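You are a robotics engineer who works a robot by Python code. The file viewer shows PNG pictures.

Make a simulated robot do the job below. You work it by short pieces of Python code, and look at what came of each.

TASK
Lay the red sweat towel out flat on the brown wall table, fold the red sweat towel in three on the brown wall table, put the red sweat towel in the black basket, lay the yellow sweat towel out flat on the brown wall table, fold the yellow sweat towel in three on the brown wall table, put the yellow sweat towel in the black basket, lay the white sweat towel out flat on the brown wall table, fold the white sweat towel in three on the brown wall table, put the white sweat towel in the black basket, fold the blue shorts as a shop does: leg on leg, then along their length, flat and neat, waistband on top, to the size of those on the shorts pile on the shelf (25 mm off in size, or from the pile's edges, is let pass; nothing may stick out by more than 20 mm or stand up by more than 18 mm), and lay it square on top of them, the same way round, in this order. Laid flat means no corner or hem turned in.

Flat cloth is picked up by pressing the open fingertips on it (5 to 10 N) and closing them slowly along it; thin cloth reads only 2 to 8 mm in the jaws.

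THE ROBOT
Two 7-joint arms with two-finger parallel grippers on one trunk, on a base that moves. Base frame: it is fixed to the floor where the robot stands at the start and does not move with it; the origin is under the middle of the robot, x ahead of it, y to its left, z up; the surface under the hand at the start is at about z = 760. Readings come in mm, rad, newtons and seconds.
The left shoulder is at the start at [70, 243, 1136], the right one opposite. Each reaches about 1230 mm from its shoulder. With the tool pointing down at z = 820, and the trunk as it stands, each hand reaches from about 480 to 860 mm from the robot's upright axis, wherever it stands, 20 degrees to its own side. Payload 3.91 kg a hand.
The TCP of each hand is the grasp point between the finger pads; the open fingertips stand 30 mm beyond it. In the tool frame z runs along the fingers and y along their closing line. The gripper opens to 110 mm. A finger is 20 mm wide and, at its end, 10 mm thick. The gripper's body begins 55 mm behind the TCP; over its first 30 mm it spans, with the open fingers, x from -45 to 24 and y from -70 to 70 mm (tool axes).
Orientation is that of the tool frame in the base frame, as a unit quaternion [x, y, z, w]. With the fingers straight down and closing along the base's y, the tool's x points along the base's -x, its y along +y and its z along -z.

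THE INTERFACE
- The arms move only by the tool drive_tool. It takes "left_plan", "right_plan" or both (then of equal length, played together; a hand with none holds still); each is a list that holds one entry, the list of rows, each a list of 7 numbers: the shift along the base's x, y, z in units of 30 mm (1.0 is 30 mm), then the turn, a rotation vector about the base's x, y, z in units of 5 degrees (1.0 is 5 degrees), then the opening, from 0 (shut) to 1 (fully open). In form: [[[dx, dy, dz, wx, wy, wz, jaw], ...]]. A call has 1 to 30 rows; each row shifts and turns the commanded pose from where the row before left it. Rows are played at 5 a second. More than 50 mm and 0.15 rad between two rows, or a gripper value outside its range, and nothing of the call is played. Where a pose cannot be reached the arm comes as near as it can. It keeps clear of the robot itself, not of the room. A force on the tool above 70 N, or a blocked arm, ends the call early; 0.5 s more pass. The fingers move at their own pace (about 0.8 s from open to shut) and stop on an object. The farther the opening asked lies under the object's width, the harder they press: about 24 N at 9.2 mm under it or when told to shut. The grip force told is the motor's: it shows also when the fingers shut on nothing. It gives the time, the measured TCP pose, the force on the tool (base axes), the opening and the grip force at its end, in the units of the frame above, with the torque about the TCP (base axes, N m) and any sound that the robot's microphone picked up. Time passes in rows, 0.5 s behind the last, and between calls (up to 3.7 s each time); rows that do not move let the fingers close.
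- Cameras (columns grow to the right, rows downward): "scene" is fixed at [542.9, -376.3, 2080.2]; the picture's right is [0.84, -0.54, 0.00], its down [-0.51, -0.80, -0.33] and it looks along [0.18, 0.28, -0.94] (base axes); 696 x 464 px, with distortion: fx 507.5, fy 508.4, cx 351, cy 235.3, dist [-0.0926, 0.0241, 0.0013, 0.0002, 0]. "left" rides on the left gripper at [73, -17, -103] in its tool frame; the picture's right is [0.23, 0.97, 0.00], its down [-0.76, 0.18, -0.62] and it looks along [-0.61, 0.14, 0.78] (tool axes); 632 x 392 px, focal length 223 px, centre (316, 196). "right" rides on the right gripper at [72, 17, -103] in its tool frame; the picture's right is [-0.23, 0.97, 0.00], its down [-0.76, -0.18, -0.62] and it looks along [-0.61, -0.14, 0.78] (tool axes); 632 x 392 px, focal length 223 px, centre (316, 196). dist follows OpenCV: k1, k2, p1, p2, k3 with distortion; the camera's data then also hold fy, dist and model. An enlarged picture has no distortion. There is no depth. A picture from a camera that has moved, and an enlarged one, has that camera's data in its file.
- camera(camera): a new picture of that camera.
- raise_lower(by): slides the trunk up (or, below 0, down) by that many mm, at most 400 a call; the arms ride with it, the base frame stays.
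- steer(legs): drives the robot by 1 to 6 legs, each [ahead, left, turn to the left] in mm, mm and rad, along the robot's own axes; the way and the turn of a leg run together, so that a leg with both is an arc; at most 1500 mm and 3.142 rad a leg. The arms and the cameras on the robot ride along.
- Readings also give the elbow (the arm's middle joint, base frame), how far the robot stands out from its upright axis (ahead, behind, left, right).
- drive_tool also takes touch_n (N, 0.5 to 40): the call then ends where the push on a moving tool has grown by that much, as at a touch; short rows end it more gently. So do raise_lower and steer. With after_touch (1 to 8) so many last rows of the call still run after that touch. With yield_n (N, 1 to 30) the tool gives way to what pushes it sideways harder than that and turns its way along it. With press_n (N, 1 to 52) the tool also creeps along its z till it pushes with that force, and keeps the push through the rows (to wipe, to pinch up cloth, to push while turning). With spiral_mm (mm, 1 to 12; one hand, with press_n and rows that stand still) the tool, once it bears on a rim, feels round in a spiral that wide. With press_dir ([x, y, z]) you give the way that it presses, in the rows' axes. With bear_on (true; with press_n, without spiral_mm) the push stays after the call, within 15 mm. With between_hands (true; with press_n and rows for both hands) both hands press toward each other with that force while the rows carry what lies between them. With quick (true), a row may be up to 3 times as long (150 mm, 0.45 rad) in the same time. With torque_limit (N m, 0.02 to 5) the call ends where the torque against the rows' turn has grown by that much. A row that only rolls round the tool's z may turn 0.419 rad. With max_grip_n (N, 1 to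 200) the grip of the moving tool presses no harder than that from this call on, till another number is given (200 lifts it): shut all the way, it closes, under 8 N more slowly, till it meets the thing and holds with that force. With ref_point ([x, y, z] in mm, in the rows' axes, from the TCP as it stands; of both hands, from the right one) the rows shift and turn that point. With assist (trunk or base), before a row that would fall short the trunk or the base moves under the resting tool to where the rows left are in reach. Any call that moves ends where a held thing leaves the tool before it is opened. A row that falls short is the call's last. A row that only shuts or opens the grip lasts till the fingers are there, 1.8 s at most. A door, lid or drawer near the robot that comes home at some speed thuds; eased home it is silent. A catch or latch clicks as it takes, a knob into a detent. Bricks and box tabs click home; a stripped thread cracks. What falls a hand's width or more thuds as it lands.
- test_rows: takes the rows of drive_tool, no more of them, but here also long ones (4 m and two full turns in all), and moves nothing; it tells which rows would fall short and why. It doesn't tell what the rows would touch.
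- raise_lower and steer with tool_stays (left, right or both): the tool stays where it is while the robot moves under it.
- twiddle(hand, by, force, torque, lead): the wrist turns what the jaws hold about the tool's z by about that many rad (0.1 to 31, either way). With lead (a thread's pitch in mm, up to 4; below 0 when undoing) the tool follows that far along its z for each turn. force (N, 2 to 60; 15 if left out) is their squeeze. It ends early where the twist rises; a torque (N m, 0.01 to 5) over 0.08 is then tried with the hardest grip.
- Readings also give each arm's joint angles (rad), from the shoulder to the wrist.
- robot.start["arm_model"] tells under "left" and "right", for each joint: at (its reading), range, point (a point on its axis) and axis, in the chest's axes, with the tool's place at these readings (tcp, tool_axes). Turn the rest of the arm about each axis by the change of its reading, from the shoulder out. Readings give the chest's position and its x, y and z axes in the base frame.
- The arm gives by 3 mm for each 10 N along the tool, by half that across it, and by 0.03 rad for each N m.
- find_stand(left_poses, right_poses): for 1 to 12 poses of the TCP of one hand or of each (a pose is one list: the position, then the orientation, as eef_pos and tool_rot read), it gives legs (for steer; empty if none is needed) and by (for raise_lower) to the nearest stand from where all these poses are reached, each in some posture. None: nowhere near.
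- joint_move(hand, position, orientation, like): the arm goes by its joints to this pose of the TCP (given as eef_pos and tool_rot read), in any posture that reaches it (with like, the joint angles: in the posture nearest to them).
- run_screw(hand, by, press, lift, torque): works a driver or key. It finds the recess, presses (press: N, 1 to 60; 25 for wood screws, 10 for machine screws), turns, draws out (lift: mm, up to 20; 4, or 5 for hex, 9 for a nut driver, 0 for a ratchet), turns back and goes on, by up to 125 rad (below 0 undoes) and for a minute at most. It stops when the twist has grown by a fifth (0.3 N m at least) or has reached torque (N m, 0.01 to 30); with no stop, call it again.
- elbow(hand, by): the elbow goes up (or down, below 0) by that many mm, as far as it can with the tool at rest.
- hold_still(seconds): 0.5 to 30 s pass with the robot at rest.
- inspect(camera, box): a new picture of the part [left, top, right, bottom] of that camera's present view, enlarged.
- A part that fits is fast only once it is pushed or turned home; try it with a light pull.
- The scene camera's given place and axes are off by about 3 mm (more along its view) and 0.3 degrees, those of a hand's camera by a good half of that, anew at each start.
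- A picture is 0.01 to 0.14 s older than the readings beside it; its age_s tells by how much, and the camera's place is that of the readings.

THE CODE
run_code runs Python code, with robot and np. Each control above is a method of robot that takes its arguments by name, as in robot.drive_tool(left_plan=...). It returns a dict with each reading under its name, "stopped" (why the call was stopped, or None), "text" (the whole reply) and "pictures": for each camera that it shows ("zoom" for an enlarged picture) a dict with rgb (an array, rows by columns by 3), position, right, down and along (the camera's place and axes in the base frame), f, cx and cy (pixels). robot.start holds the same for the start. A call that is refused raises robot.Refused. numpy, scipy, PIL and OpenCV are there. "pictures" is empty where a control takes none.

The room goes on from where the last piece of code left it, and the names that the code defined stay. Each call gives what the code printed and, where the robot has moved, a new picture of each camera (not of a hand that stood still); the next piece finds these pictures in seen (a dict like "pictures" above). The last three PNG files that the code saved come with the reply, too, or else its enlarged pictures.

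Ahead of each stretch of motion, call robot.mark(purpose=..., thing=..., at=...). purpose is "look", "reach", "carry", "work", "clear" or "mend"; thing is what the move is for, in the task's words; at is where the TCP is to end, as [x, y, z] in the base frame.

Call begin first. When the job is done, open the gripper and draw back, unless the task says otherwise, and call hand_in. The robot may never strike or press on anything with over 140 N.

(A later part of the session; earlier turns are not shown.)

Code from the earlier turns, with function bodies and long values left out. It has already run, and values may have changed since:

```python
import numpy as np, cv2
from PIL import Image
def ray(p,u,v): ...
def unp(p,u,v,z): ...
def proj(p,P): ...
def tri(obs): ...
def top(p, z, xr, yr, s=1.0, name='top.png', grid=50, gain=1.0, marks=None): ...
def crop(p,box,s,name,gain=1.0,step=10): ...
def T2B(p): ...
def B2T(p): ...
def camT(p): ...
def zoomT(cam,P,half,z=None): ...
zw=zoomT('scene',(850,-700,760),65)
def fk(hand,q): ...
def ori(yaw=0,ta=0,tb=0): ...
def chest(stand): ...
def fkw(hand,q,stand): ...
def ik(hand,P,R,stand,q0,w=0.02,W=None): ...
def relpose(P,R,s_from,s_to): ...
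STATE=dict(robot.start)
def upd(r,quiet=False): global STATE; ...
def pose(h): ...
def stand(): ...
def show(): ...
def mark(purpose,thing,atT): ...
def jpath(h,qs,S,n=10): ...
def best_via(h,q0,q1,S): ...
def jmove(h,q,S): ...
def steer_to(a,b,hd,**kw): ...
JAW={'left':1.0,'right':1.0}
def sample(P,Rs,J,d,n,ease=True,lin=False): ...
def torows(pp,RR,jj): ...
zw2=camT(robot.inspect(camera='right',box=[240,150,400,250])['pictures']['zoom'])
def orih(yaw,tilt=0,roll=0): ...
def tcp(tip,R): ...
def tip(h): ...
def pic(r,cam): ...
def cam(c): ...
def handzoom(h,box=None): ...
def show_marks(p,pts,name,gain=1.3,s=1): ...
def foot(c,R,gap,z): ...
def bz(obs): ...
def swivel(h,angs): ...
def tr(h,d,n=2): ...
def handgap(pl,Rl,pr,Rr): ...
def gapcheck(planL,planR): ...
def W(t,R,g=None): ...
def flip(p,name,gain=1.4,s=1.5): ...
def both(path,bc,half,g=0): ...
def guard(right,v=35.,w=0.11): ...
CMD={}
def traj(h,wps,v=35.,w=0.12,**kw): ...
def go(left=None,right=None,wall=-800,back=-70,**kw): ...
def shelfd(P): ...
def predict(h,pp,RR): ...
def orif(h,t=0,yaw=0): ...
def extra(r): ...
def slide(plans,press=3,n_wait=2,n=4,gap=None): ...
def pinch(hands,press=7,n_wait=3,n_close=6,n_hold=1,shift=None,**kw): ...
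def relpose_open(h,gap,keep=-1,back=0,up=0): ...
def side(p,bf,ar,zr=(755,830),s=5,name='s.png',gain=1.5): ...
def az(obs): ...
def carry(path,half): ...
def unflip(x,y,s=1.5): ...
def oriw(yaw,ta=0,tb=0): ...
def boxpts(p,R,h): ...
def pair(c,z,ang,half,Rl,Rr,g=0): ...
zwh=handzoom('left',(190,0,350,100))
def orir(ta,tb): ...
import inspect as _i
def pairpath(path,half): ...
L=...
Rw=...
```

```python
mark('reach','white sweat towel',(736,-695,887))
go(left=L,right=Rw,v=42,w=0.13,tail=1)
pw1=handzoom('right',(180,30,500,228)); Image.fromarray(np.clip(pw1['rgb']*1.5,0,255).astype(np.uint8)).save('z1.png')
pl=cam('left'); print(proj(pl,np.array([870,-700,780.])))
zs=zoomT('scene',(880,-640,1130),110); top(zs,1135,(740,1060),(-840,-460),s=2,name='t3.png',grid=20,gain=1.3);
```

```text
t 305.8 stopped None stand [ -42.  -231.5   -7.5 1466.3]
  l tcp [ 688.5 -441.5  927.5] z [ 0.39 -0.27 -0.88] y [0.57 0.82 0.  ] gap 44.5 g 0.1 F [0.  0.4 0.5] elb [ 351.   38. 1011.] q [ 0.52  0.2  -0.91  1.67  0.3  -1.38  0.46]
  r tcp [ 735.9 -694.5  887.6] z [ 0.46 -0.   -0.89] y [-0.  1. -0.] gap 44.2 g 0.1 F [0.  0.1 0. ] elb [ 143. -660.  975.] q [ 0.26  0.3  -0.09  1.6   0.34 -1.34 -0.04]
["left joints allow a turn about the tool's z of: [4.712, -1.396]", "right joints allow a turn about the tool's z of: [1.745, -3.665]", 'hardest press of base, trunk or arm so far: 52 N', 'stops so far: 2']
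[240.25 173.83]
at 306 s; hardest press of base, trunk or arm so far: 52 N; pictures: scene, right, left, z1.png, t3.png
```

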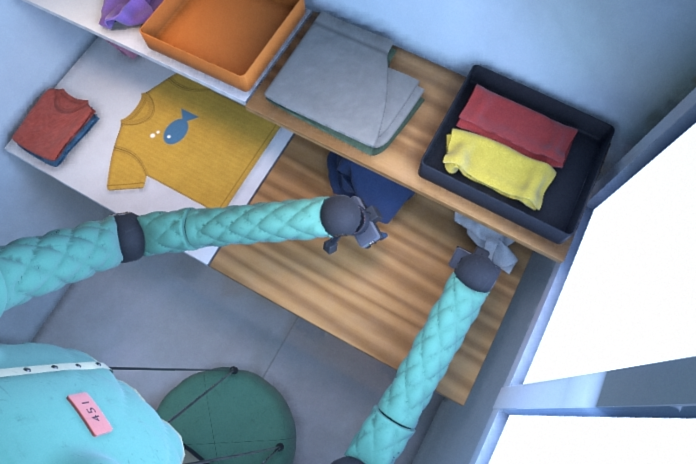

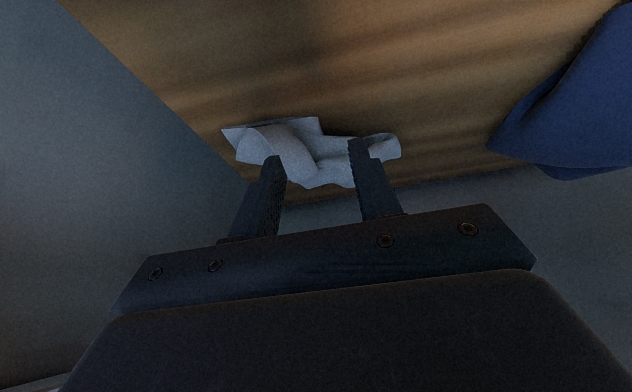

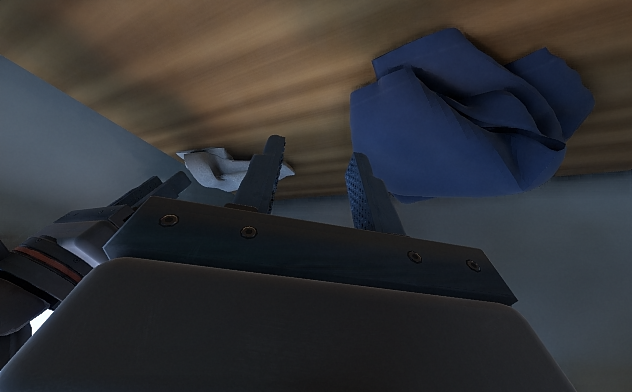

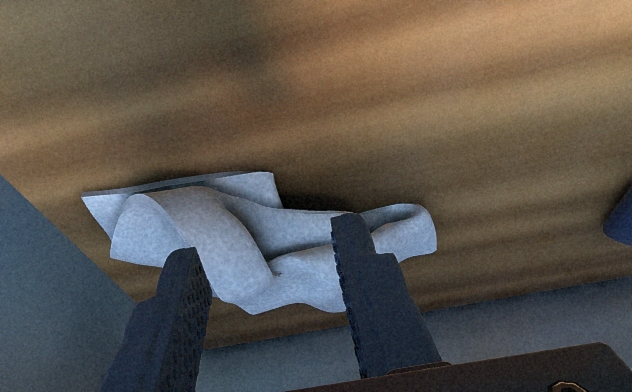

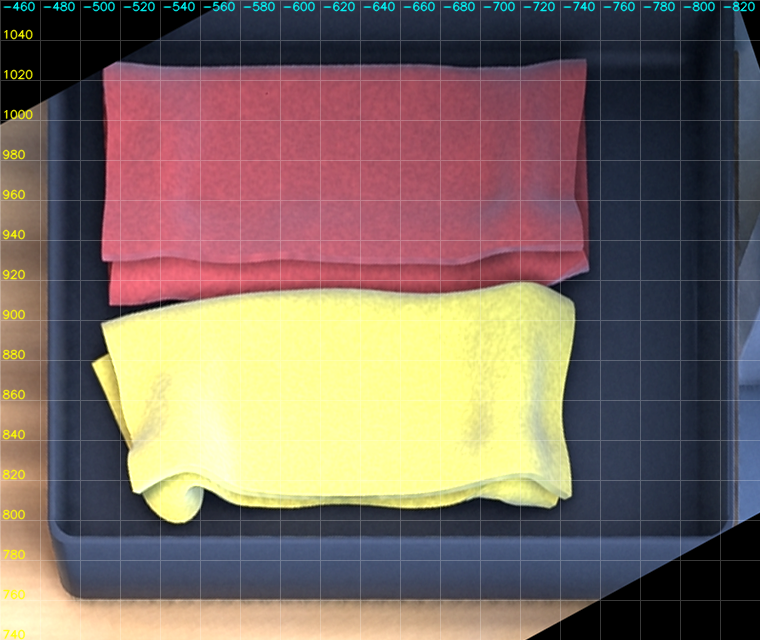

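```python
pw2=handzoom('left',(165,120,305,207)); Image.fromarray(np.clip(pw2['rgb']*1.7,0,255).astype(np.uint8)).save('z1.png')
pw3=handzoom('right',(210,100,330,175)); Image.fromarray(np.clip(pw3['rgb']*1.7,0,255).astype(np.uint8)).save('z2.png')
zshL=handzoom('left',(330,15,630,201)); Image.fromarray(np.clip(zshL['rgb']*2.0,0,255).astype(np.uint8)).save('z3.png')
```

```text
at 306 s; hardest press of base, trunk or arm so far: 52 N; pictures: z1.png, z2.png, z3.png
```

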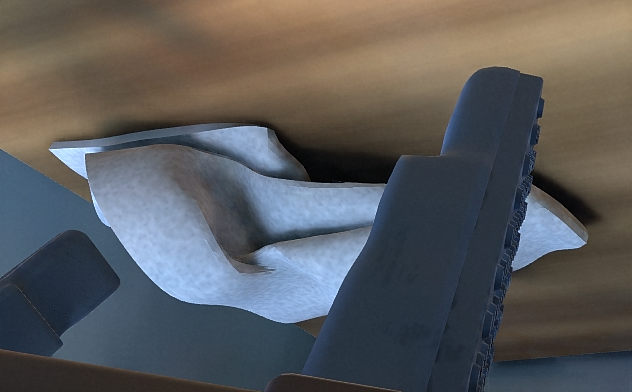

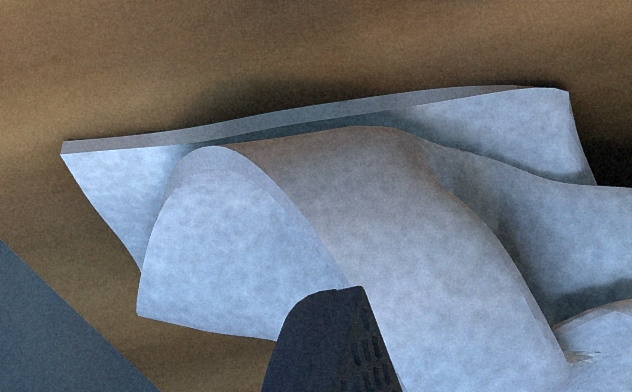

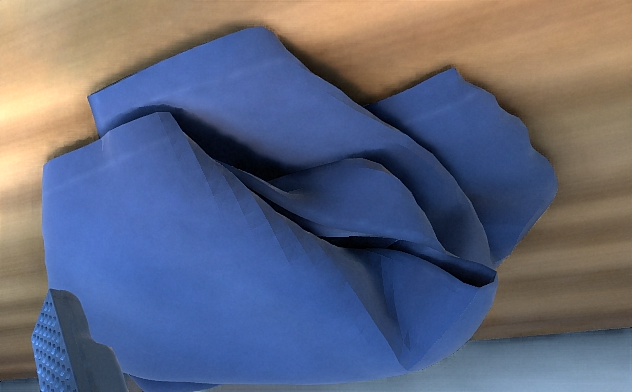

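```python
def tr(*obs):
    r=tri(*obs) if _i.signature(tri).parameters.__len__()!=1 or any(p.kind==p.VAR_POSITIONAL for p in _i.signature(tri).parameters.values()) else tri(list(obs))
    return r
def tri2(obs):
    A=np.zeros((3,3));B=np.zeros(3);rs=[]
    for p,u,v in obs:
        o,d=ray(p,u,v); d=d/np.linalg.norm(d); M=np.eye(3)-np.outer(d,d); A+=M;B+=M@o; rs.append((o,M))
    X=np.linalg.solve(A,B); return X.round(1),[round(float(np.linalg.norm(M@(X-o))),1) for o,M in rs]
print('C4',tri2([(zw2,576,250),(pw1,437,250),(pw2,588,238)]))
print('C5',tri2([(zwh,281,277),(pw1,251,314)]))
print('C1',tri2([(zw,497,404),(pw1,81,194),(pw2,49,148),(zw2,52,159)]))
print('C2',tri2([(zw,546,331),(pw1,110,257),(zwh,97,78),(zw2,80,245)]))
print('crease',tri2([(zw,370,213),(pw1,279,273),(zwh,331,205),(zw2,325,280),(pw2,268,269)]))
print('bump',tri2([(zwh,402,357),(pw1,335,312)]))
Image.fromarray(np.clip(cv2.resize(zwh['rgb'],None,fx=2,fy=2,interpolation=cv2.INTER_CUBIC)*1.2,0,255).astype(np.uint8)).save('z1.png')
pw4=handzoom('right',(280,115,410,196)); Image.fromarray(np.clip(pw4['rgb']*1.9,0,255).astype(np.uint8)).save('z2.png')
```

```text
C4 (array([ 906.3, -595.8,  775.4]), [2.2, 1.5, 3.6])
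C5 (array([ 878.9, -725.8,  814.2]), [3.1, 3.1])
C1 (array([ 799.8, -804.6,  759.7]), [3.6, 1.6, 1.3, 0.7])
C2 (array([ 842.4, -809.3,  773.1]), [3.4, 1.9, 2.7, 1.1])
crease (array([ 842.5, -702.2,  809.5]), [3.3, 0.7, 1.9, 2.0, 2.0])
bump (array([ 921. , -668.9,  802.7]), [5.2, 5.2])
at 306 s; hardest press of base, trunk or arm so far: 52 N; pictures: z1.png, z2.png
```

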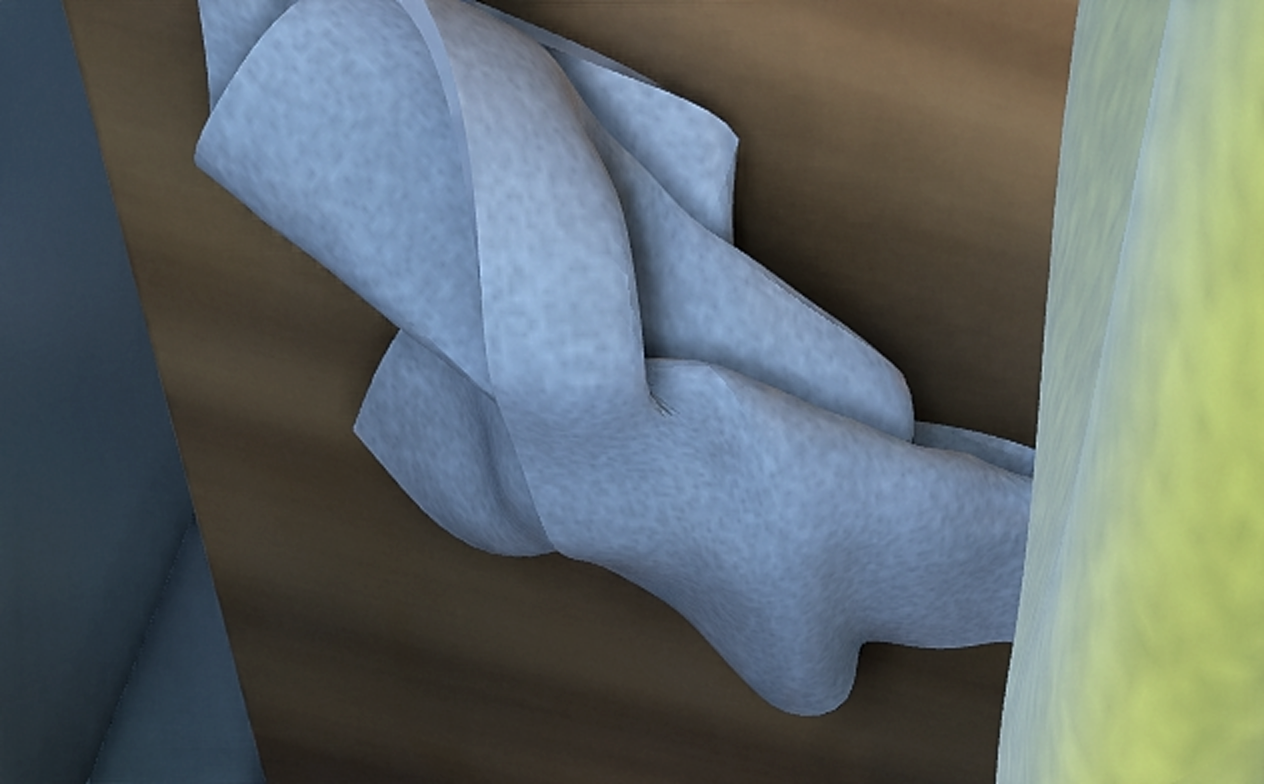

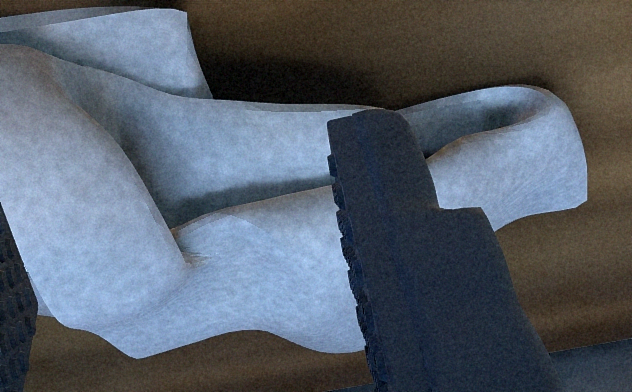

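```python
Rw=[W((800,-640,845),orih(0,31),45),W((868,-598,815),orih(0,33),45)]
go(right=Rw,dry=True,v=30)
mark('reach','white sweat towel',(852,-598,840))
go(right=Rw,v=30,tail=1)
pw5=handzoom('right',(200,60,440,209)); Image.fromarray(np.clip(pw5['rgb']*1.9,0,255).astype(np.uint8)).save('z1.png')
```

```text
right arm reaches b -748 elbow a [153. 165. 178. 195. 213. 233.]
right q min [ 0.26  0.15 -0.18  1.27  0.21 -1.32 -0.04] max [ 0.41  0.29 -0.09  1.56  0.33 -1.08 -0.01] err [0. 0.] elbow end [ 233. -587.  989.] arm-shelf gap 23 lowest body z 863
rows 8
every row is in reach
t 308.4 stopped None stand [ -41.9 -231.6   -7.5 1466.5]
  l tcp [ 688.6 -441.5  927.4] z [ 0.39 -0.27 -0.88] y [0.57 0.82 0.  ] gap 44.5 g 0.2 F [-0.4  0.6  0.5] elb [ 351.   37. 1011.] q [ 0.52  0.2  -0.91  1.67  0.3  -1.38  0.46]
  r tcp [ 851.3 -598.7  839.9] z [ 0.55 -0.01 -0.84] y [ 0.01  1.   -0.  ] gap 44.2 g 0.0 F [ 0.1 -0.   0.1] elb [ 233. -586.  989.] q [ 0.41  0.14 -0.18  1.3   0.19 -1.1   0.  ]
["right joints allow a turn about the tool's z of: [1.396, -4.712]", 'hardest press of base, trunk or arm so far: 52 N', 'stops so far: 2']
at 308 s; hardest press of base, trunk or arm so far: 52 N; pictures: scene, right, z1.png
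```

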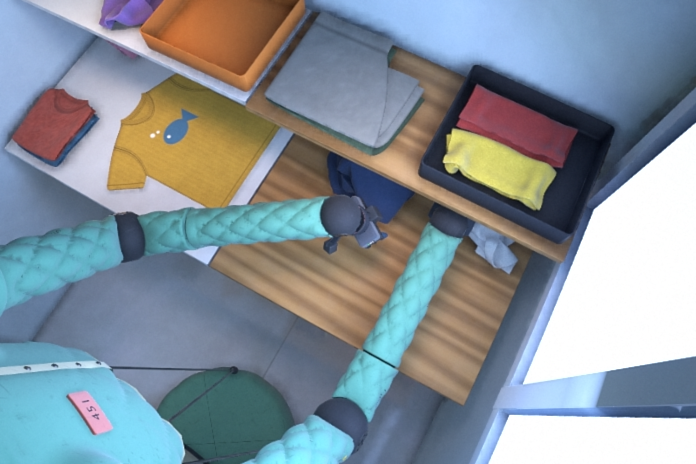

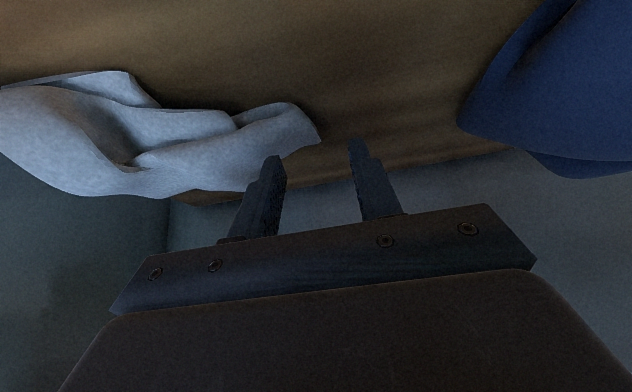

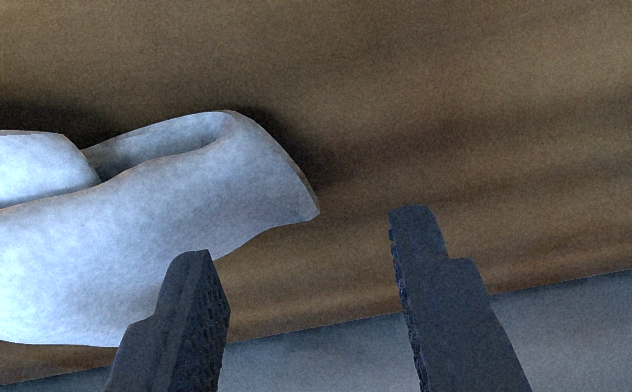

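```python
pw6=handzoom('right',(225,90,335,158)); Image.fromarray(np.clip(pw6['rgb']*2.0,0,255).astype(np.uint8)).save('z1.png')
pw7=handzoom('left',(255,145,315,182)); Image.fromarray(np.clip(pw7['rgb']*2.0,0,255).astype(np.uint8)).save('z2.png')
print('C4',tri2([(pw5,318,214),(pw2,588,238),(zw2,576,250)]))
top(pw5,775,(820,960),(-700,-560),s=5,name='t1.png',grid=20,gain=1.9);
```

```text
C4 (array([ 907.2, -596.9,  774.7]), [1.9, 3.6, 2.4])
at 308 s; hardest press of base, trunk or arm so far: 52 N; pictures: z1.png, z2.png, t1.png
```

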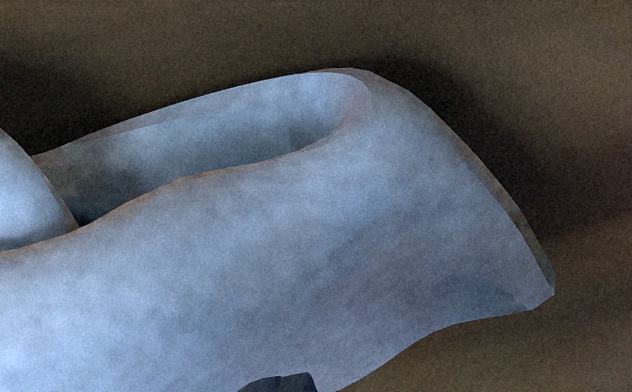

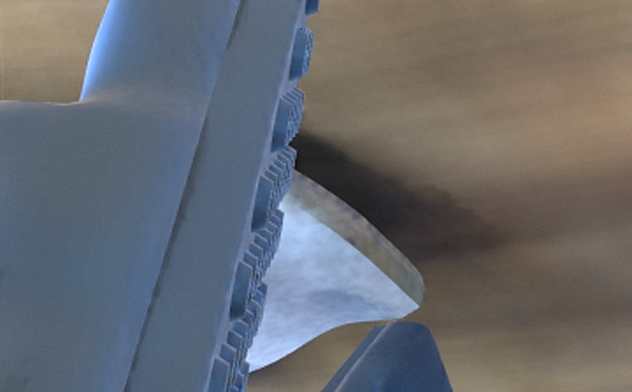

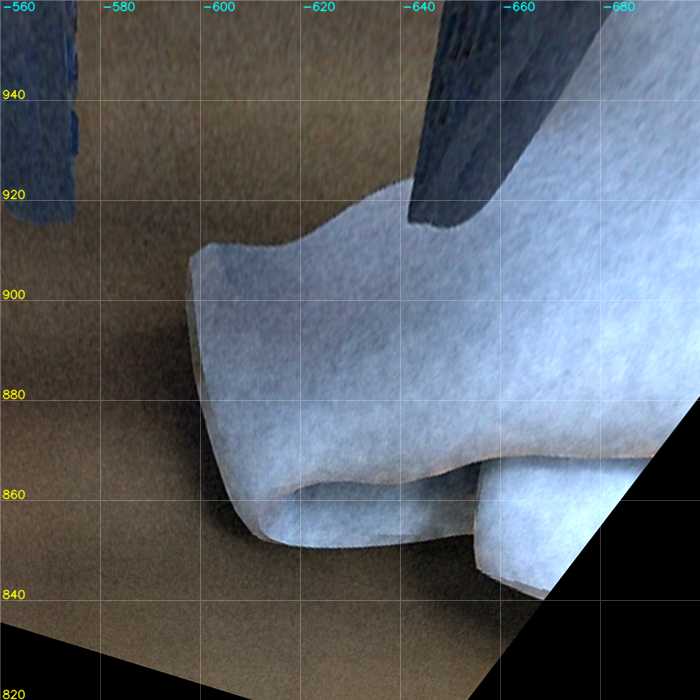

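```python
R=orih(0,31)
Rw=[W((888,-616,798),orih(0,32),36),W((897,-620,785),R,35),W((899,-620,770),R,35)]
go(right=Rw,dry=True,v=14)
mark('reach','white sweat towel',(884,-620,794))
go(right=Rw,v=14,tail=1)
pw5=handzoom('right',(200,60,440,209)); Image.fromarray(np.clip(pw5['rgb']*1.9,0,255).astype(np.uint8)).save('z1.png')
```

```text
right arm reaches b -695 elbow a [241. 249. 257. 267. 272. 275.]
right q min [ 0.42  0.14 -0.17  1.05  0.21 -1.08 -0.06] max [ 0.5   0.15 -0.17  1.26  0.24 -0.99 -0.02] err [0. 0.] elbow end [ 275. -587. 1012.] arm-shelf gap 40 lowest body z 823
rows 7
every row is in reach
t 310.2 stopped None stand [ -42.  -231.5   -7.5 1466.8]
  l tcp [ 687.8 -441.1  928. ] z [ 0.39 -0.27 -0.88] y [0.57 0.82 0.  ] gap 44.5 g 0.1 F [-0.3  0.3  0.2] elb [ 351.   37. 1011.] q [ 0.52  0.2  -0.91  1.67  0.3  -1.38  0.46]
  r tcp [ 883.1 -620.   800.2] z [ 0.52 -0.01 -0.85] y [ 0.01  1.   -0.01] gap 35.0 g 0.1 F [-2.4  1.1 10.3] elb [ 271. -588. 1012.] q [ 0.5   0.14 -0.18  1.1   0.22 -1.   -0.04]
["right joints allow a turn about the tool's z of: [2.094, -4.363]", 'hardest press of base, trunk or arm so far: 52 N', 'stops so far: 2']
at 310 s; hardest press of base, trunk or arm so far: 52 N; pictures: scene, right, z1.png
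```

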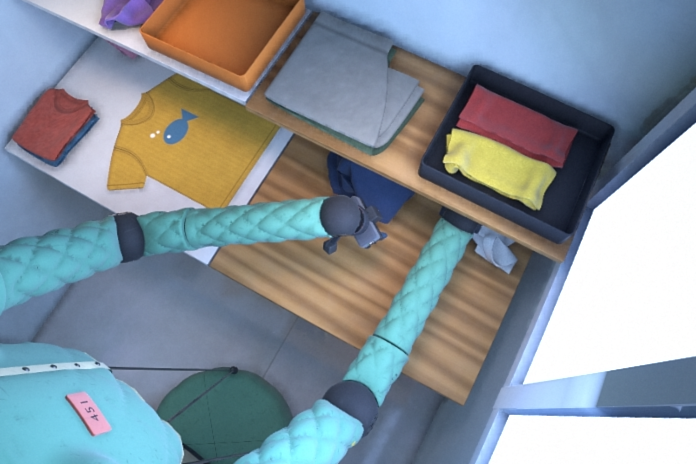

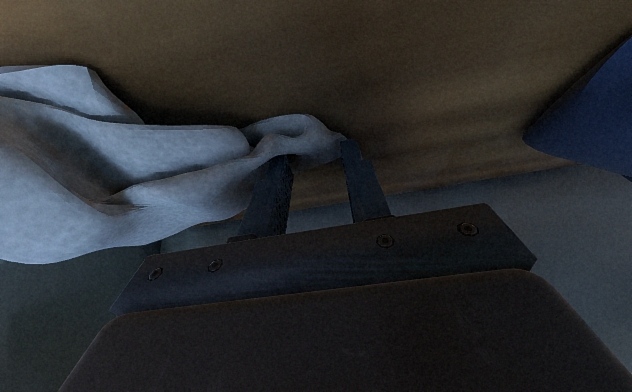

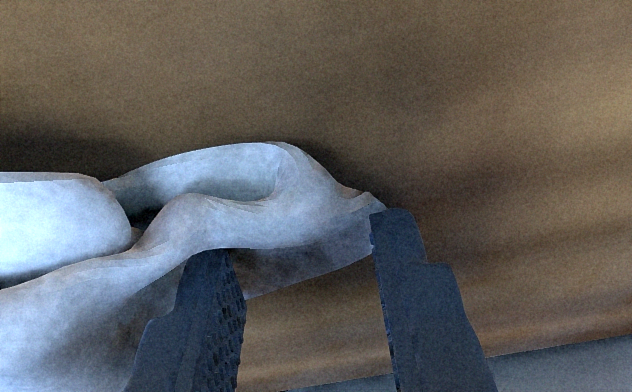

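```python
def pinch2(h,press=8,roll=(0,0,0),n_wait=3,n_close=7,shift=(0,0,0),pre=(0,0,0)):
    j=JAW[h]; s=T2B(shift)/30/n_close; w=T2B(roll)/5/n_wait; p=T2B(pre)/30/n_wait
    rows=[[*p.tolist(),*w.tolist(),float(j)]]*n_wait+[[0,0,0,0,0,0,float(j)]]+[[*s.tolist(),0,0,0,float(x)] for x in np.linspace(j,0,n_close+1)[1:]]+[[0,0,0,0,0,0,0]]
    r=robot.drive_tool(**{h+'_plan':[rows]},press_n=press,press_dir=[0,0,-1]); upd(r,True); extra(r)
    JAW[h]=0; CMD[h]=None; print(h,'tip',tip(h).round(1),'gap',STATE[h+'_finger_gap'],'F',B2T(STATE[h+'_ft_force']).round(1))
pinch2('right',press=8,roll=(-7,0,0),shift=(0,-12,0),pre=(0,1,0))
pw5=handzoom('right',(200,60,440,209)); Image.fromarray(np.clip(pw5['rgb']*1.9,0,255).astype(np.uint8)).save('z1.png')
```

```text
right tip [ 898.9 -633.5  773.2] gap 7.3 F [0.3 2.9 8.1]
at 313 s; hardest press of base, trunk or arm so far: 52 N; pictures: scene, right, z1.png
```

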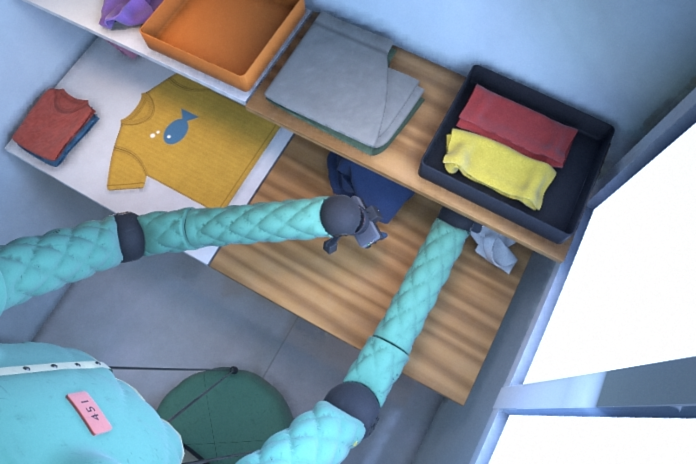

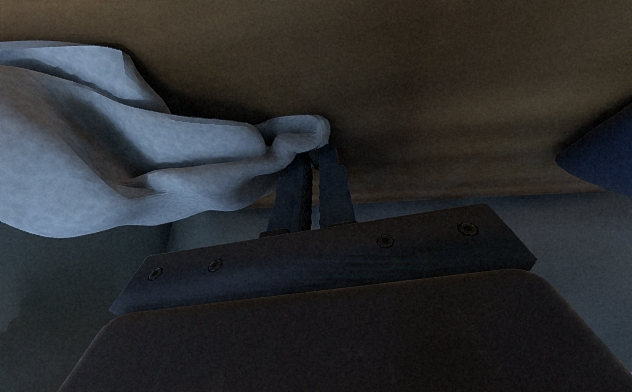

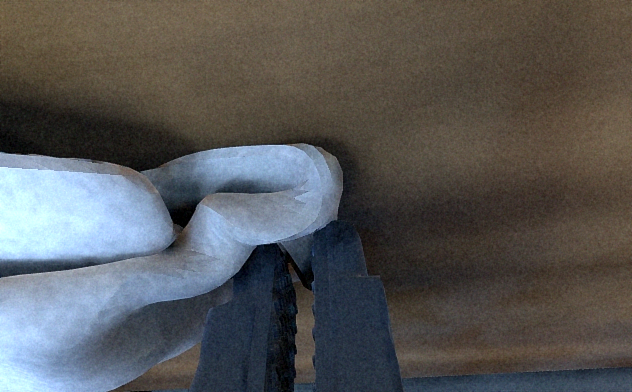

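```python
Rw=[W((896,-628,795),orih(0,32),0),W((830,-595,830),orih(0,35),0),W((720,-565,890),orih(0,38),0),W((650,-560,1020),orih(0,42),0),W((640,-560,1185),orih(0,45),0)]
L=[W((695,-440,903),orih(-35,29),45),W((650,-390,920),orih(-38,35),45),W((590,-370,935),orih(-42,45),45),W((550,-380,945),orih(-46,54),45),W((540,-400,950),orih(-50,60),45)]
go(left=L,right=Rw,dry=True,v=30); gapcheck(L,Rw)
```

```text
right arm reaches b -702 elbow a [267. 246. 208. 175. 143. 112.  88.  69.  55.  47.  48.  58.  73.  92.
 115. 142.]
left q min [ 0.19  0.2  -0.94  1.66  0.06 -1.36  0.43] max [ 0.5   0.48 -0.89  2.09  0.31 -0.77  0.46] err [0. 0.] elbow end [205. 207. 987.] arm-shelf gap 78 lowest body z 924
right q min [ 0.05  0.15 -0.2   1.09  0.15 -1.7  -0.06] max [ 0.49  0.22 -0.09  2.29  0.24 -0.99  0.13] err [0. 0.] elbow end [ 142. -617.  962.] arm-shelf gap 37 lowest body z 829
rows 21
every row is in reach
hand gaps [89, 114, 124, 128, 128, 128, 128, 130, 128, 131, 135, 143, 159, 182, 203]
at 313 s; hardest press of base, trunk or arm so far: 52 N; pictures: scene
```

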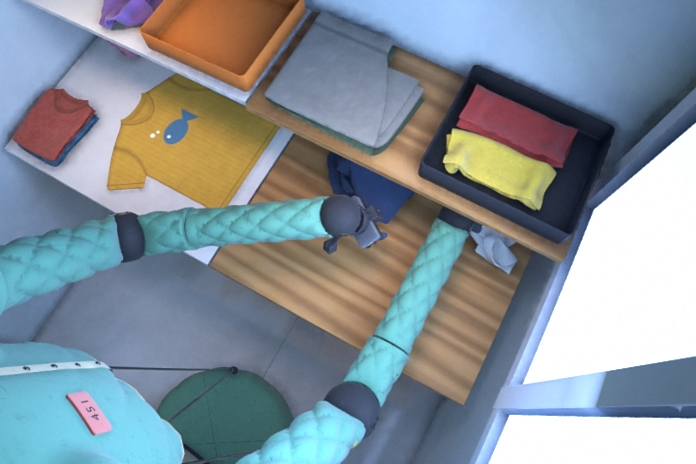

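```python
mark('work','white sweat towel',(619,-560,1206))
go(left=L,right=Rw,v=28,tail=2)
pl=cam('left'); Image.fromarray(np.clip(cv2.resize(pl['rgb'],None,fx=2,fy=2,interpolation=cv2.INTER_CUBIC)*1.3,0,255).astype(np.uint8)).save('z1.png')
```

```text
t 318.7 stopped None stand [ -41.9 -231.6   -7.5 1466.6]
  l tcp [ 523.5 -380.5  964.8] z [ 0.56 -0.66 -0.5 ] y [0.76 0.64 0.  ] gap 44.5 g 0.0 F [-0.8  0.8  1. ] elb [208. 201. 986.] q [ 0.2   0.48 -0.94  2.1   0.05 -0.81  0.44]
  r tcp [ 618.8 -560.7 1202.6] z [ 0.7  -0.   -0.71] y [0. 1. 0.] gap 3.6 g 23.9 F [ 0.   0.1 -0.3] elb [ 147. -621.  965.] q [ 0.25  0.22 -0.09  2.3   0.24 -1.72  0.14]
["left joints allow a turn about the tool's z of: [5.236, -1.745]", "right joints allow a turn about the tool's z of: [0.873, -4.189]", 'hardest press of base, trunk or arm so far: 52 N', 'stops so far: 2']
at 320 s; hardest press of base, trunk or arm so far: 52 N; pictures: scene, right, left, z1.png
```

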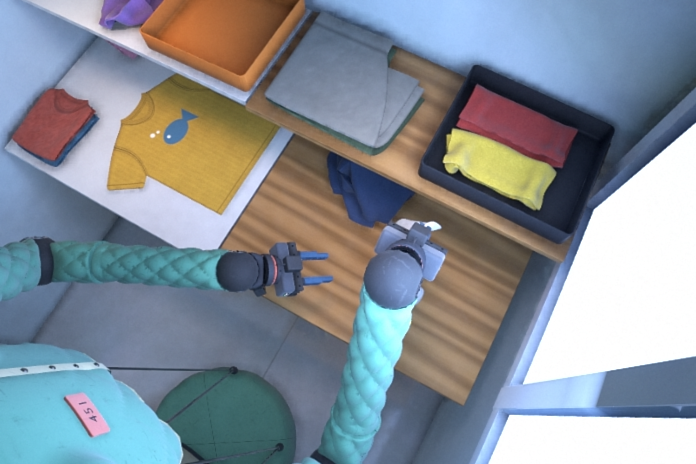

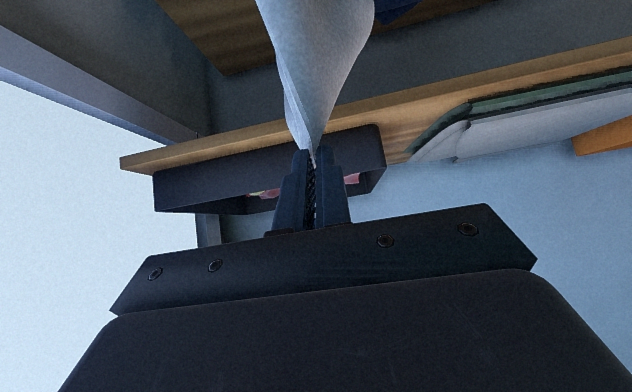

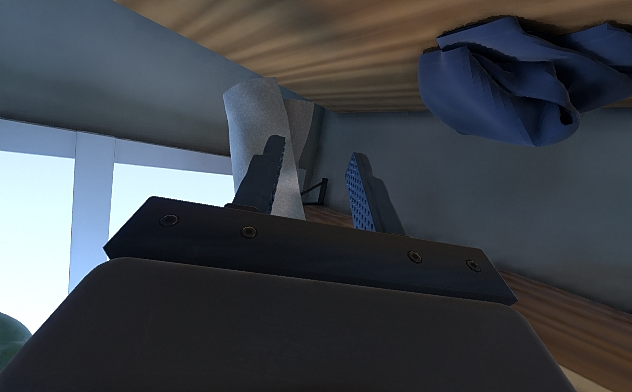

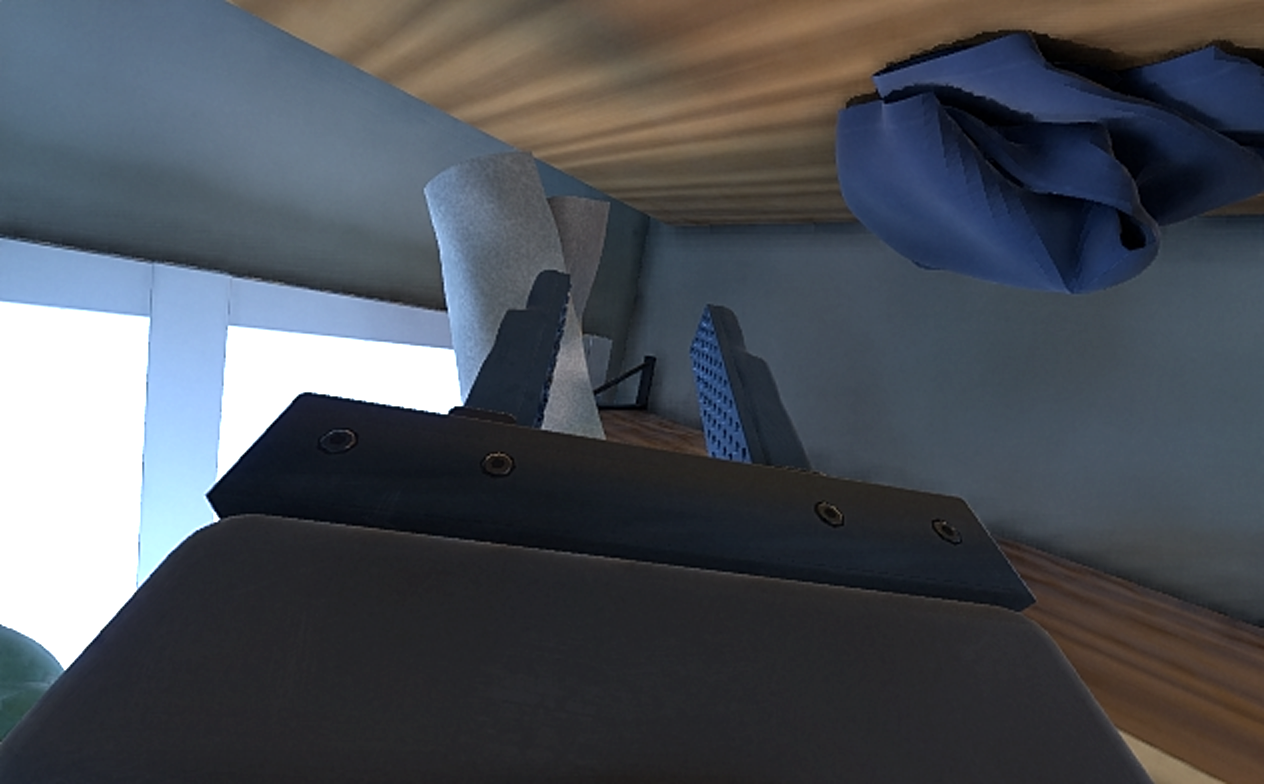

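```python
ph1=handzoom('left',(160,60,420,230)); Image.fromarray(np.clip(ph1['rgb'][::-1,::-1]*1.6,0,255).astype(np.uint8)).save('z1.png')
zs=zoomT('scene',(640,-560,1000),70); Image.fromarray(zs['rgb']).save('z2.png')
ph2=handzoom('right',(180,0,450,168)); Image.fromarray(np.clip(ph2['rgb'][::-1,::-1]*1.3,0,255).astype(np.uint8)).save('z3.png')
for uv in ((212,95),(266,76),(304,100),(305,169)):
    o,d=ray(pl,*uv); dh=d[:2]; s=((np.array([640,-560])-o[:2])@dh)/(dh@dh); print(uv,(o+s*d).round())
```

```text
(212, 95) [ 542. -597.  893.]
(266, 76) [ 603. -582.  847.]
(304, 100) [ 650. -551.  864.]
(305, 169) [ 664. -536.  960.]
at 322 s; hardest press of base, trunk or arm so far: 52 N; pictures: z1.png, z2.png, z3.png
```

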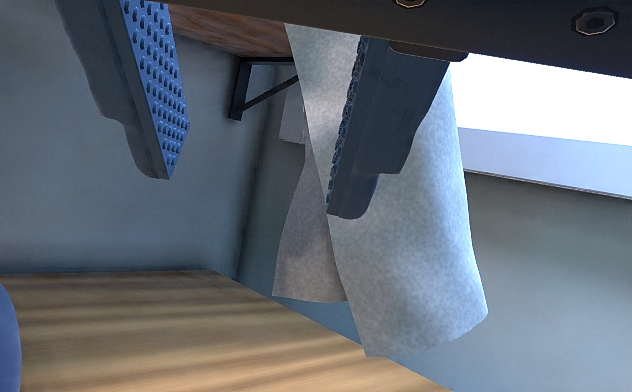

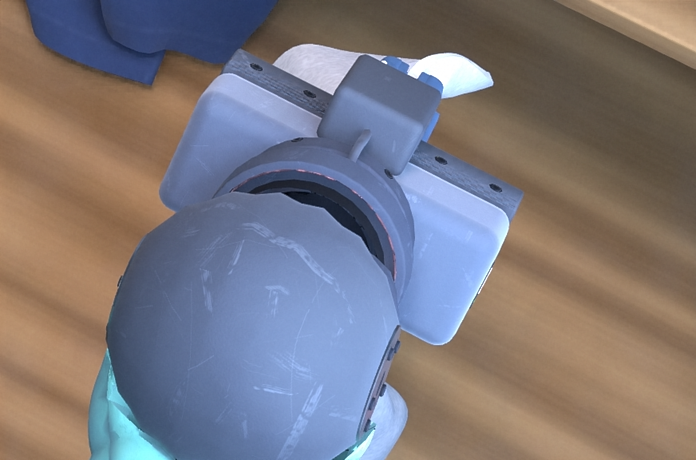

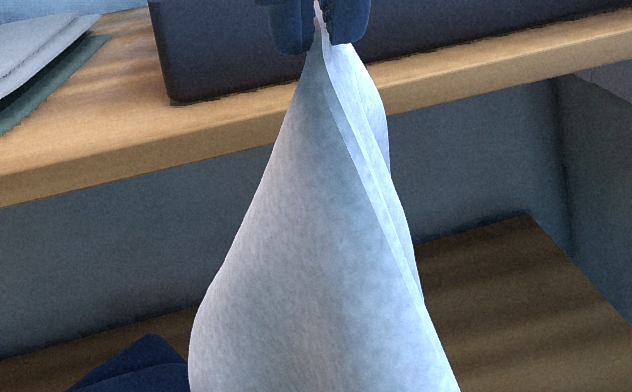

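```python
def fl(u,v,p): H,Wd=p['rgb'].shape[:2]; return (p,Wd-1-u,H-1-v)
print(tri2([fl(280,140,ph1),(zs,492,84)]))
print(tri2([fl(274,295,ph1),(zs,492,84)]))
ph3=handzoom('left',(265,140,335,215)); Image.fromarray(np.clip(ph3['rgb'][::-1,::-1]*1.8,0,255).astype(np.uint8)).save('z1.png')
ph4=handzoom('left',(205,65,335,146)); Image.fromarray(np.clip(ph4['rgb'][::-1,::-1]*1.8,0,255).astype(np.uint8)).save('z2.png')
zs2=zoomT('scene',(690,-590,1000),30); Image.fromarray((zs2['rgb']*0.85).astype(np.uint8)).save('z3.png')
for z_ in (1150,1100,1050,1000,950,900,850): print(z_,unp(zs,492,84,z_).round(),unp(zs,290,48,z_).round(),unp(zs,408,405,z_).round())
```

```text
(array([ 738.9, -594.2,  965.8]), [13.6, 13.6])
(array([ 761.3, -607.9,  848.1]), [41.3, 41.3])
1150 [ 674. -586. 1150.] [ 650. -509. 1150.] [ 542. -613. 1150.]
1100 [ 695. -586. 1100.] [ 669. -504. 1100.] [ 555. -615. 1100.]
1050 [ 715. -586. 1050.] [ 688. -500. 1050.] [ 568. -616. 1050.]
1000 [ 736. -585. 1000.] [ 707. -496. 1000.] [ 582. -617. 1000.]
950 [ 756. -585.  950.] [ 726. -491.  950.] [ 595. -618.  950.]
900 [ 777. -585.  900.] [ 746. -487.  900.] [ 608. -619.  900.]
850 [ 797. -584.  850.] [ 765. -482.  850.] [ 622. -620.  850.]
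at 322 s; hardest press of base, trunk or arm so far: 52 N; pictures: z1.png, z2.png, z3.png
```

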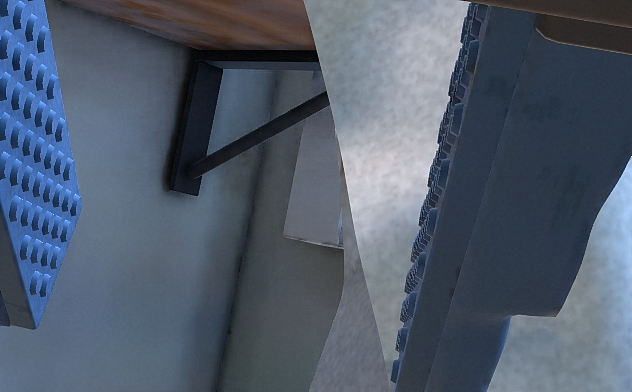

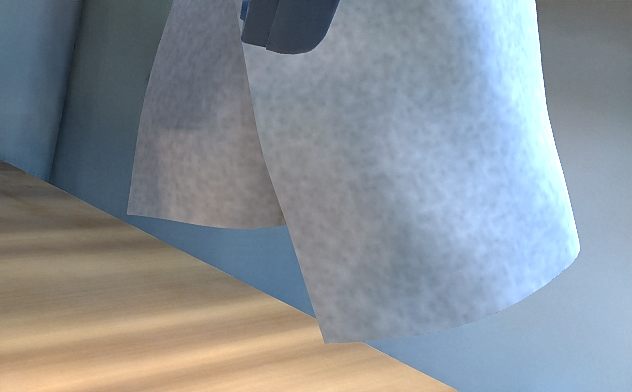

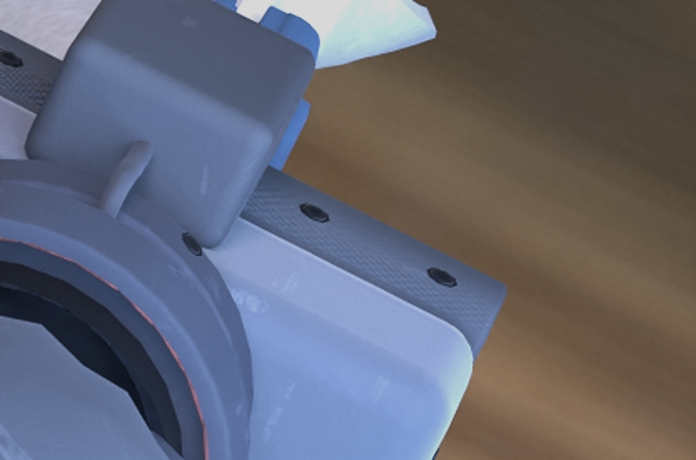

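```python
zs2=zoomT('scene',(590,-610,930),30); Image.fromarray((zs2['rgb']*0.9).astype(np.uint8)).save('z3.png')
ph2=handzoom('right',(240,0,400,100)); Image.fromarray(np.clip(ph2['rgb'][::-1,::-1]*1.3,0,255).astype(np.uint8)).save('z2.png')
print(ph2['position'].round(),pl['position'].round())
for uv in ((300,0),(268,0),(374,0),(290,60)):
    print(uv,[unp(cam_r,*uv,z_).round().tolist() for cam_r in [cam('right')] for z_ in (1100,1050,1000,950)])
print(tri2([fl(487,315,ph1),(zs,408,405)]))
```

```text
[ 494. -544. 1225.] [ 429. -295.  953.]
(300, 0) [[604.0, -551.0, 1100.0], [648.0, -554.0, 1050.0], [692.0, -556.0, 1000.0], [736.0, -559.0, 950.0]]
(268, 0) [[599.0, -568.0, 1100.0], [640.0, -577.0, 1050.0], [682.0, -587.0, 1000.0], [724.0, -596.0, 950.0]]
(374, 0) [[617.0, -509.0, 1100.0], [667.0, -494.0, 1050.0], [716.0, -480.0, 1000.0], [765.0, -466.0, 950.0]]
(290, 60) [[645.0, -569.0, 1100.0], [706.0, -578.0, 1050.0], [766.0, -588.0, 1000.0], [826.0, -598.0, 950.0]]
(array([ 585.5, -627.5,  887. ]), [26.7, 26.7])
at 322 s; hardest press of base, trunk or arm so far: 52 N; pictures: z3.png, z2.png
```

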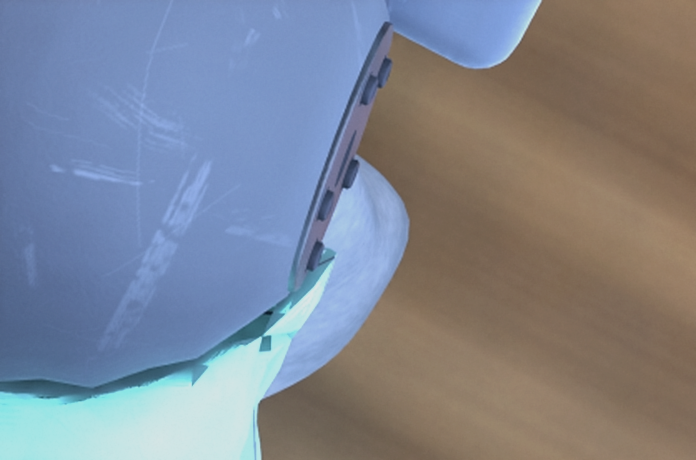

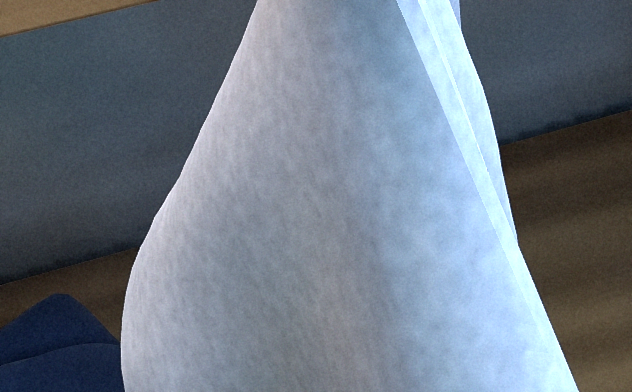

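```python
for yw,ta,tb in ((-90,38,-20),(-90,32,-32),(-100,25,-38)):
    Rw=[W((640,-555,1185),ori(yw/2,(45+ta)/2,tb/2),0),W((640,-550,1185),ori(yw,ta,tb),0)]
    go(right=Rw,dry=True,w=0.12)
```

```text
right arm reaches b -652 elbow a [145. 149. 154. 159. 164. 169. 173. 174. 176. 179. 182. 185. 189.]
right q min [ 0.24 -0.3  -0.09  2.24 -0.52 -1.79  0.17] max [ 0.26  0.21 -0.01  2.3   0.22 -1.71  1.13] err [0. 0.] elbow end [ 189. -345.  977.] arm-shelf gap 282 lowest body z 1201
rows 15
every row is in reach
right arm reaches b -654 elbow a [146. 151. 157. 163. 169. 176. 180. 180. 181. 183. 185. 188. 191.]
right q min [ 0.24 -0.22 -0.14  2.18 -0.72 -1.83  0.17] max [ 0.27  0.21 -0.09  2.3   0.21 -1.71  1.17] err [0. 0.] elbow end [ 191. -383.  969.] arm-shelf gap 262 lowest body z 1201
rows 15
every row is in reach
right arm reaches b -654 elbow a [147. 154. 161. 168. 176. 184. 192. 192. 193. 195. 197. 200. 204. 208.]
right q min [ 0.24 -0.21 -0.17  2.11 -0.86 -1.89  0.17] max [ 0.31  0.21 -0.09  2.3   0.21 -1.71  1.31] err [0. 0.] elbow end [ 208. -385.  976.] arm-shelf gap 244 lowest body z 1201
rows 16
every row is in reach
at 322 s; hardest press of base, trunk or arm so far: 52 N; pictures: scene
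```

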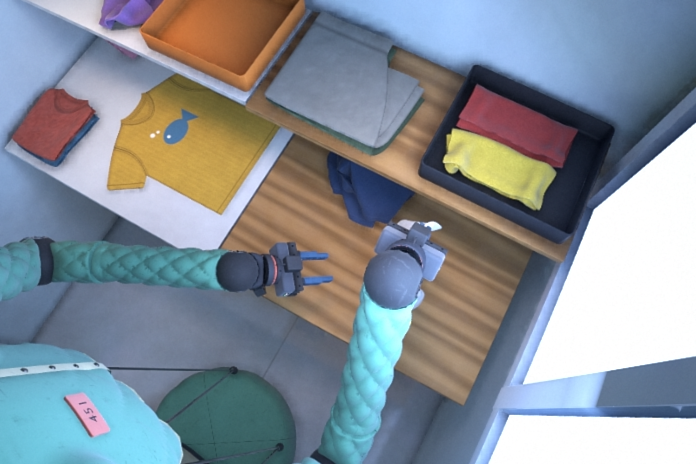

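```python
mark('work','white sweat towel',(623,-540,1207))
Rw=[W((640,-555,1185),ori(-45,40,-13),0),W((640,-552,1185),ori(-90,35,-26),0)]
go(right=Rw,w=0.11,tail=3)
ph5=handzoom('left',(160,50,420,220)); Image.fromarray(np.clip(ph5['rgb'][::-1,::-1]*1.6,0,255).astype(np.uint8)).save('z1.png')
zs5=zoomT('scene',(640,-560,950),60); Image.fromarray((zs5['rgb']*0.9).astype(np.uint8)).save('z2.png')
```

```text
t 326.8 stopped None stand [ -41.9 -231.6   -7.5 1466.7]
  l tcp [ 523.6 -379.3  965. ] z [ 0.56 -0.66 -0.5 ] y [0.77 0.64 0.  ] gap 44.5 g 0.0 F [-0.5  0.7  1. ] elb [207. 201. 986.] q [ 0.2   0.48 -0.94  2.1   0.05 -0.81  0.44]
  r tcp [ 622.9 -540.7 1203.7] z [ 0.56 -0.4  -0.73] y [0.82 0.14 0.55] gap 3.6 g 23.5 F [ 0.1  0.2 -0.4] elb [ 184. -444.  960.] q [ 0.28 -0.11 -0.13  2.25 -0.5  -1.82  1.26]
["right joints allow a turn about the tool's z of: [0.0, -6.283]", 'hardest press of base, trunk or arm so far: 52 N', 'stops so far: 2']
at 329 s; hardest press of base, trunk or arm so far: 52 N; pictures: scene, right, z1.png, z2.png
```

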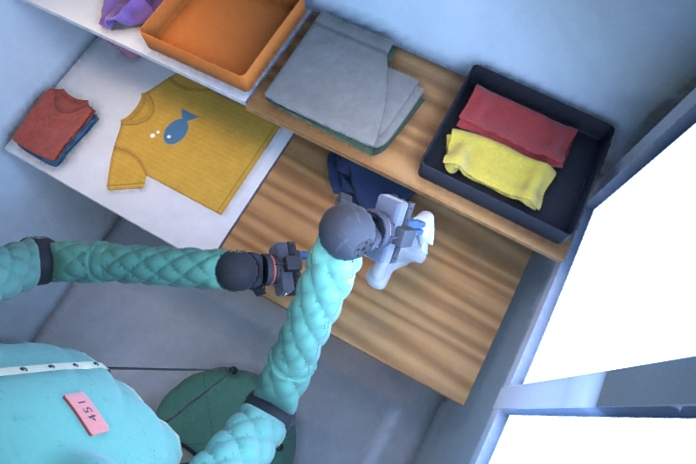

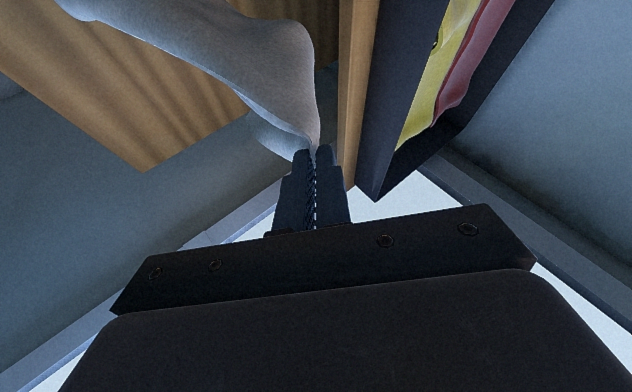

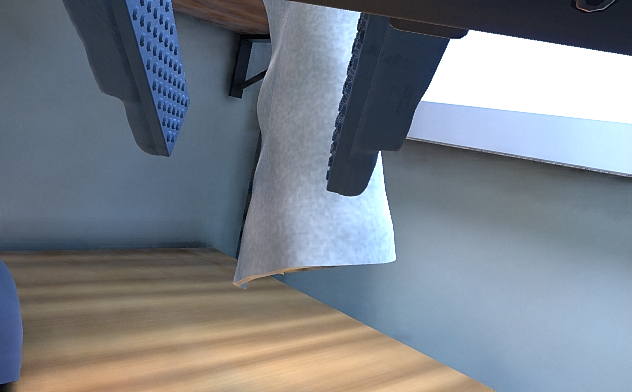

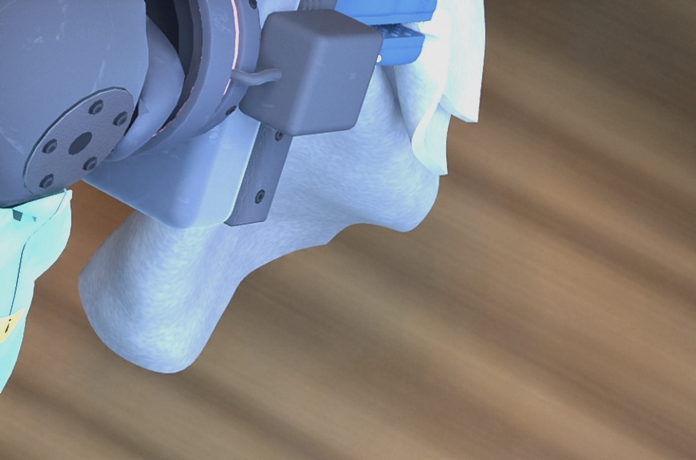

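```python
zs6=zoomT('scene',(630,-565,930),42); Image.fromarray(np.clip((zs6['rgb'].astype(float)-60)*1.25,0,255).astype(np.uint8)).save('z2.png')
ph6=handzoom('right',(40,0,340,186)); Image.fromarray(np.clip(cv2.resize(ph6['rgb'],None,fx=1.6,fy=1.6,interpolation=cv2.INTER_CUBIC)*1.4,0,255).astype(np.uint8)).save('z3.png')
ph7=handzoom('left',(245,85,335,141)); Image.fromarray(np.clip(ph7['rgb'][::-1,::-1]*1.6,0,255).astype(np.uint8)).save('z1.png')
print(ph6['position'].round())
for nm,uv in (('curl',(130,350)),('kink',(325,243)),('fold',(410,230)),('c1',(447,175)),('c2',(478,120))):
    print(nm,[unp(zs5,*uv,z_).round().tolist() for z_ in (1160,1050,960,880,820)])
```

```text
[ 588. -431. 1259.]
curl [[506.0, -521.0, 1160.0], [532.0, -513.0, 1050.0], [553.0, -506.0, 960.0], [571.0, -500.0, 880.0], [585.0, -495.0, 820.0]]
kink [[569.0, -561.0, 1160.0], [602.0, -557.0, 1050.0], [629.0, -554.0, 960.0], [653.0, -551.0, 880.0], [671.0, -549.0, 820.0]]
fold [[586.0, -583.0, 1160.0], [621.0, -582.0, 1050.0], [650.0, -581.0, 960.0], [675.0, -581.0, 880.0], [694.0, -580.0, 820.0]]
c1 [[609.0, -586.0, 1160.0], [647.0, -585.0, 1050.0], [678.0, -584.0, 960.0], [705.0, -584.0, 880.0], [726.0, -583.0, 820.0]]
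c2 [[631.0, -586.0, 1160.0], [672.0, -586.0, 1050.0], [705.0, -585.0, 960.0], [734.0, -585.0, 880.0], [756.0, -584.0, 820.0]]
at 329 s; hardest press of base, trunk or arm so far: 52 N; pictures: z2.png, z3.png, z1.png
```

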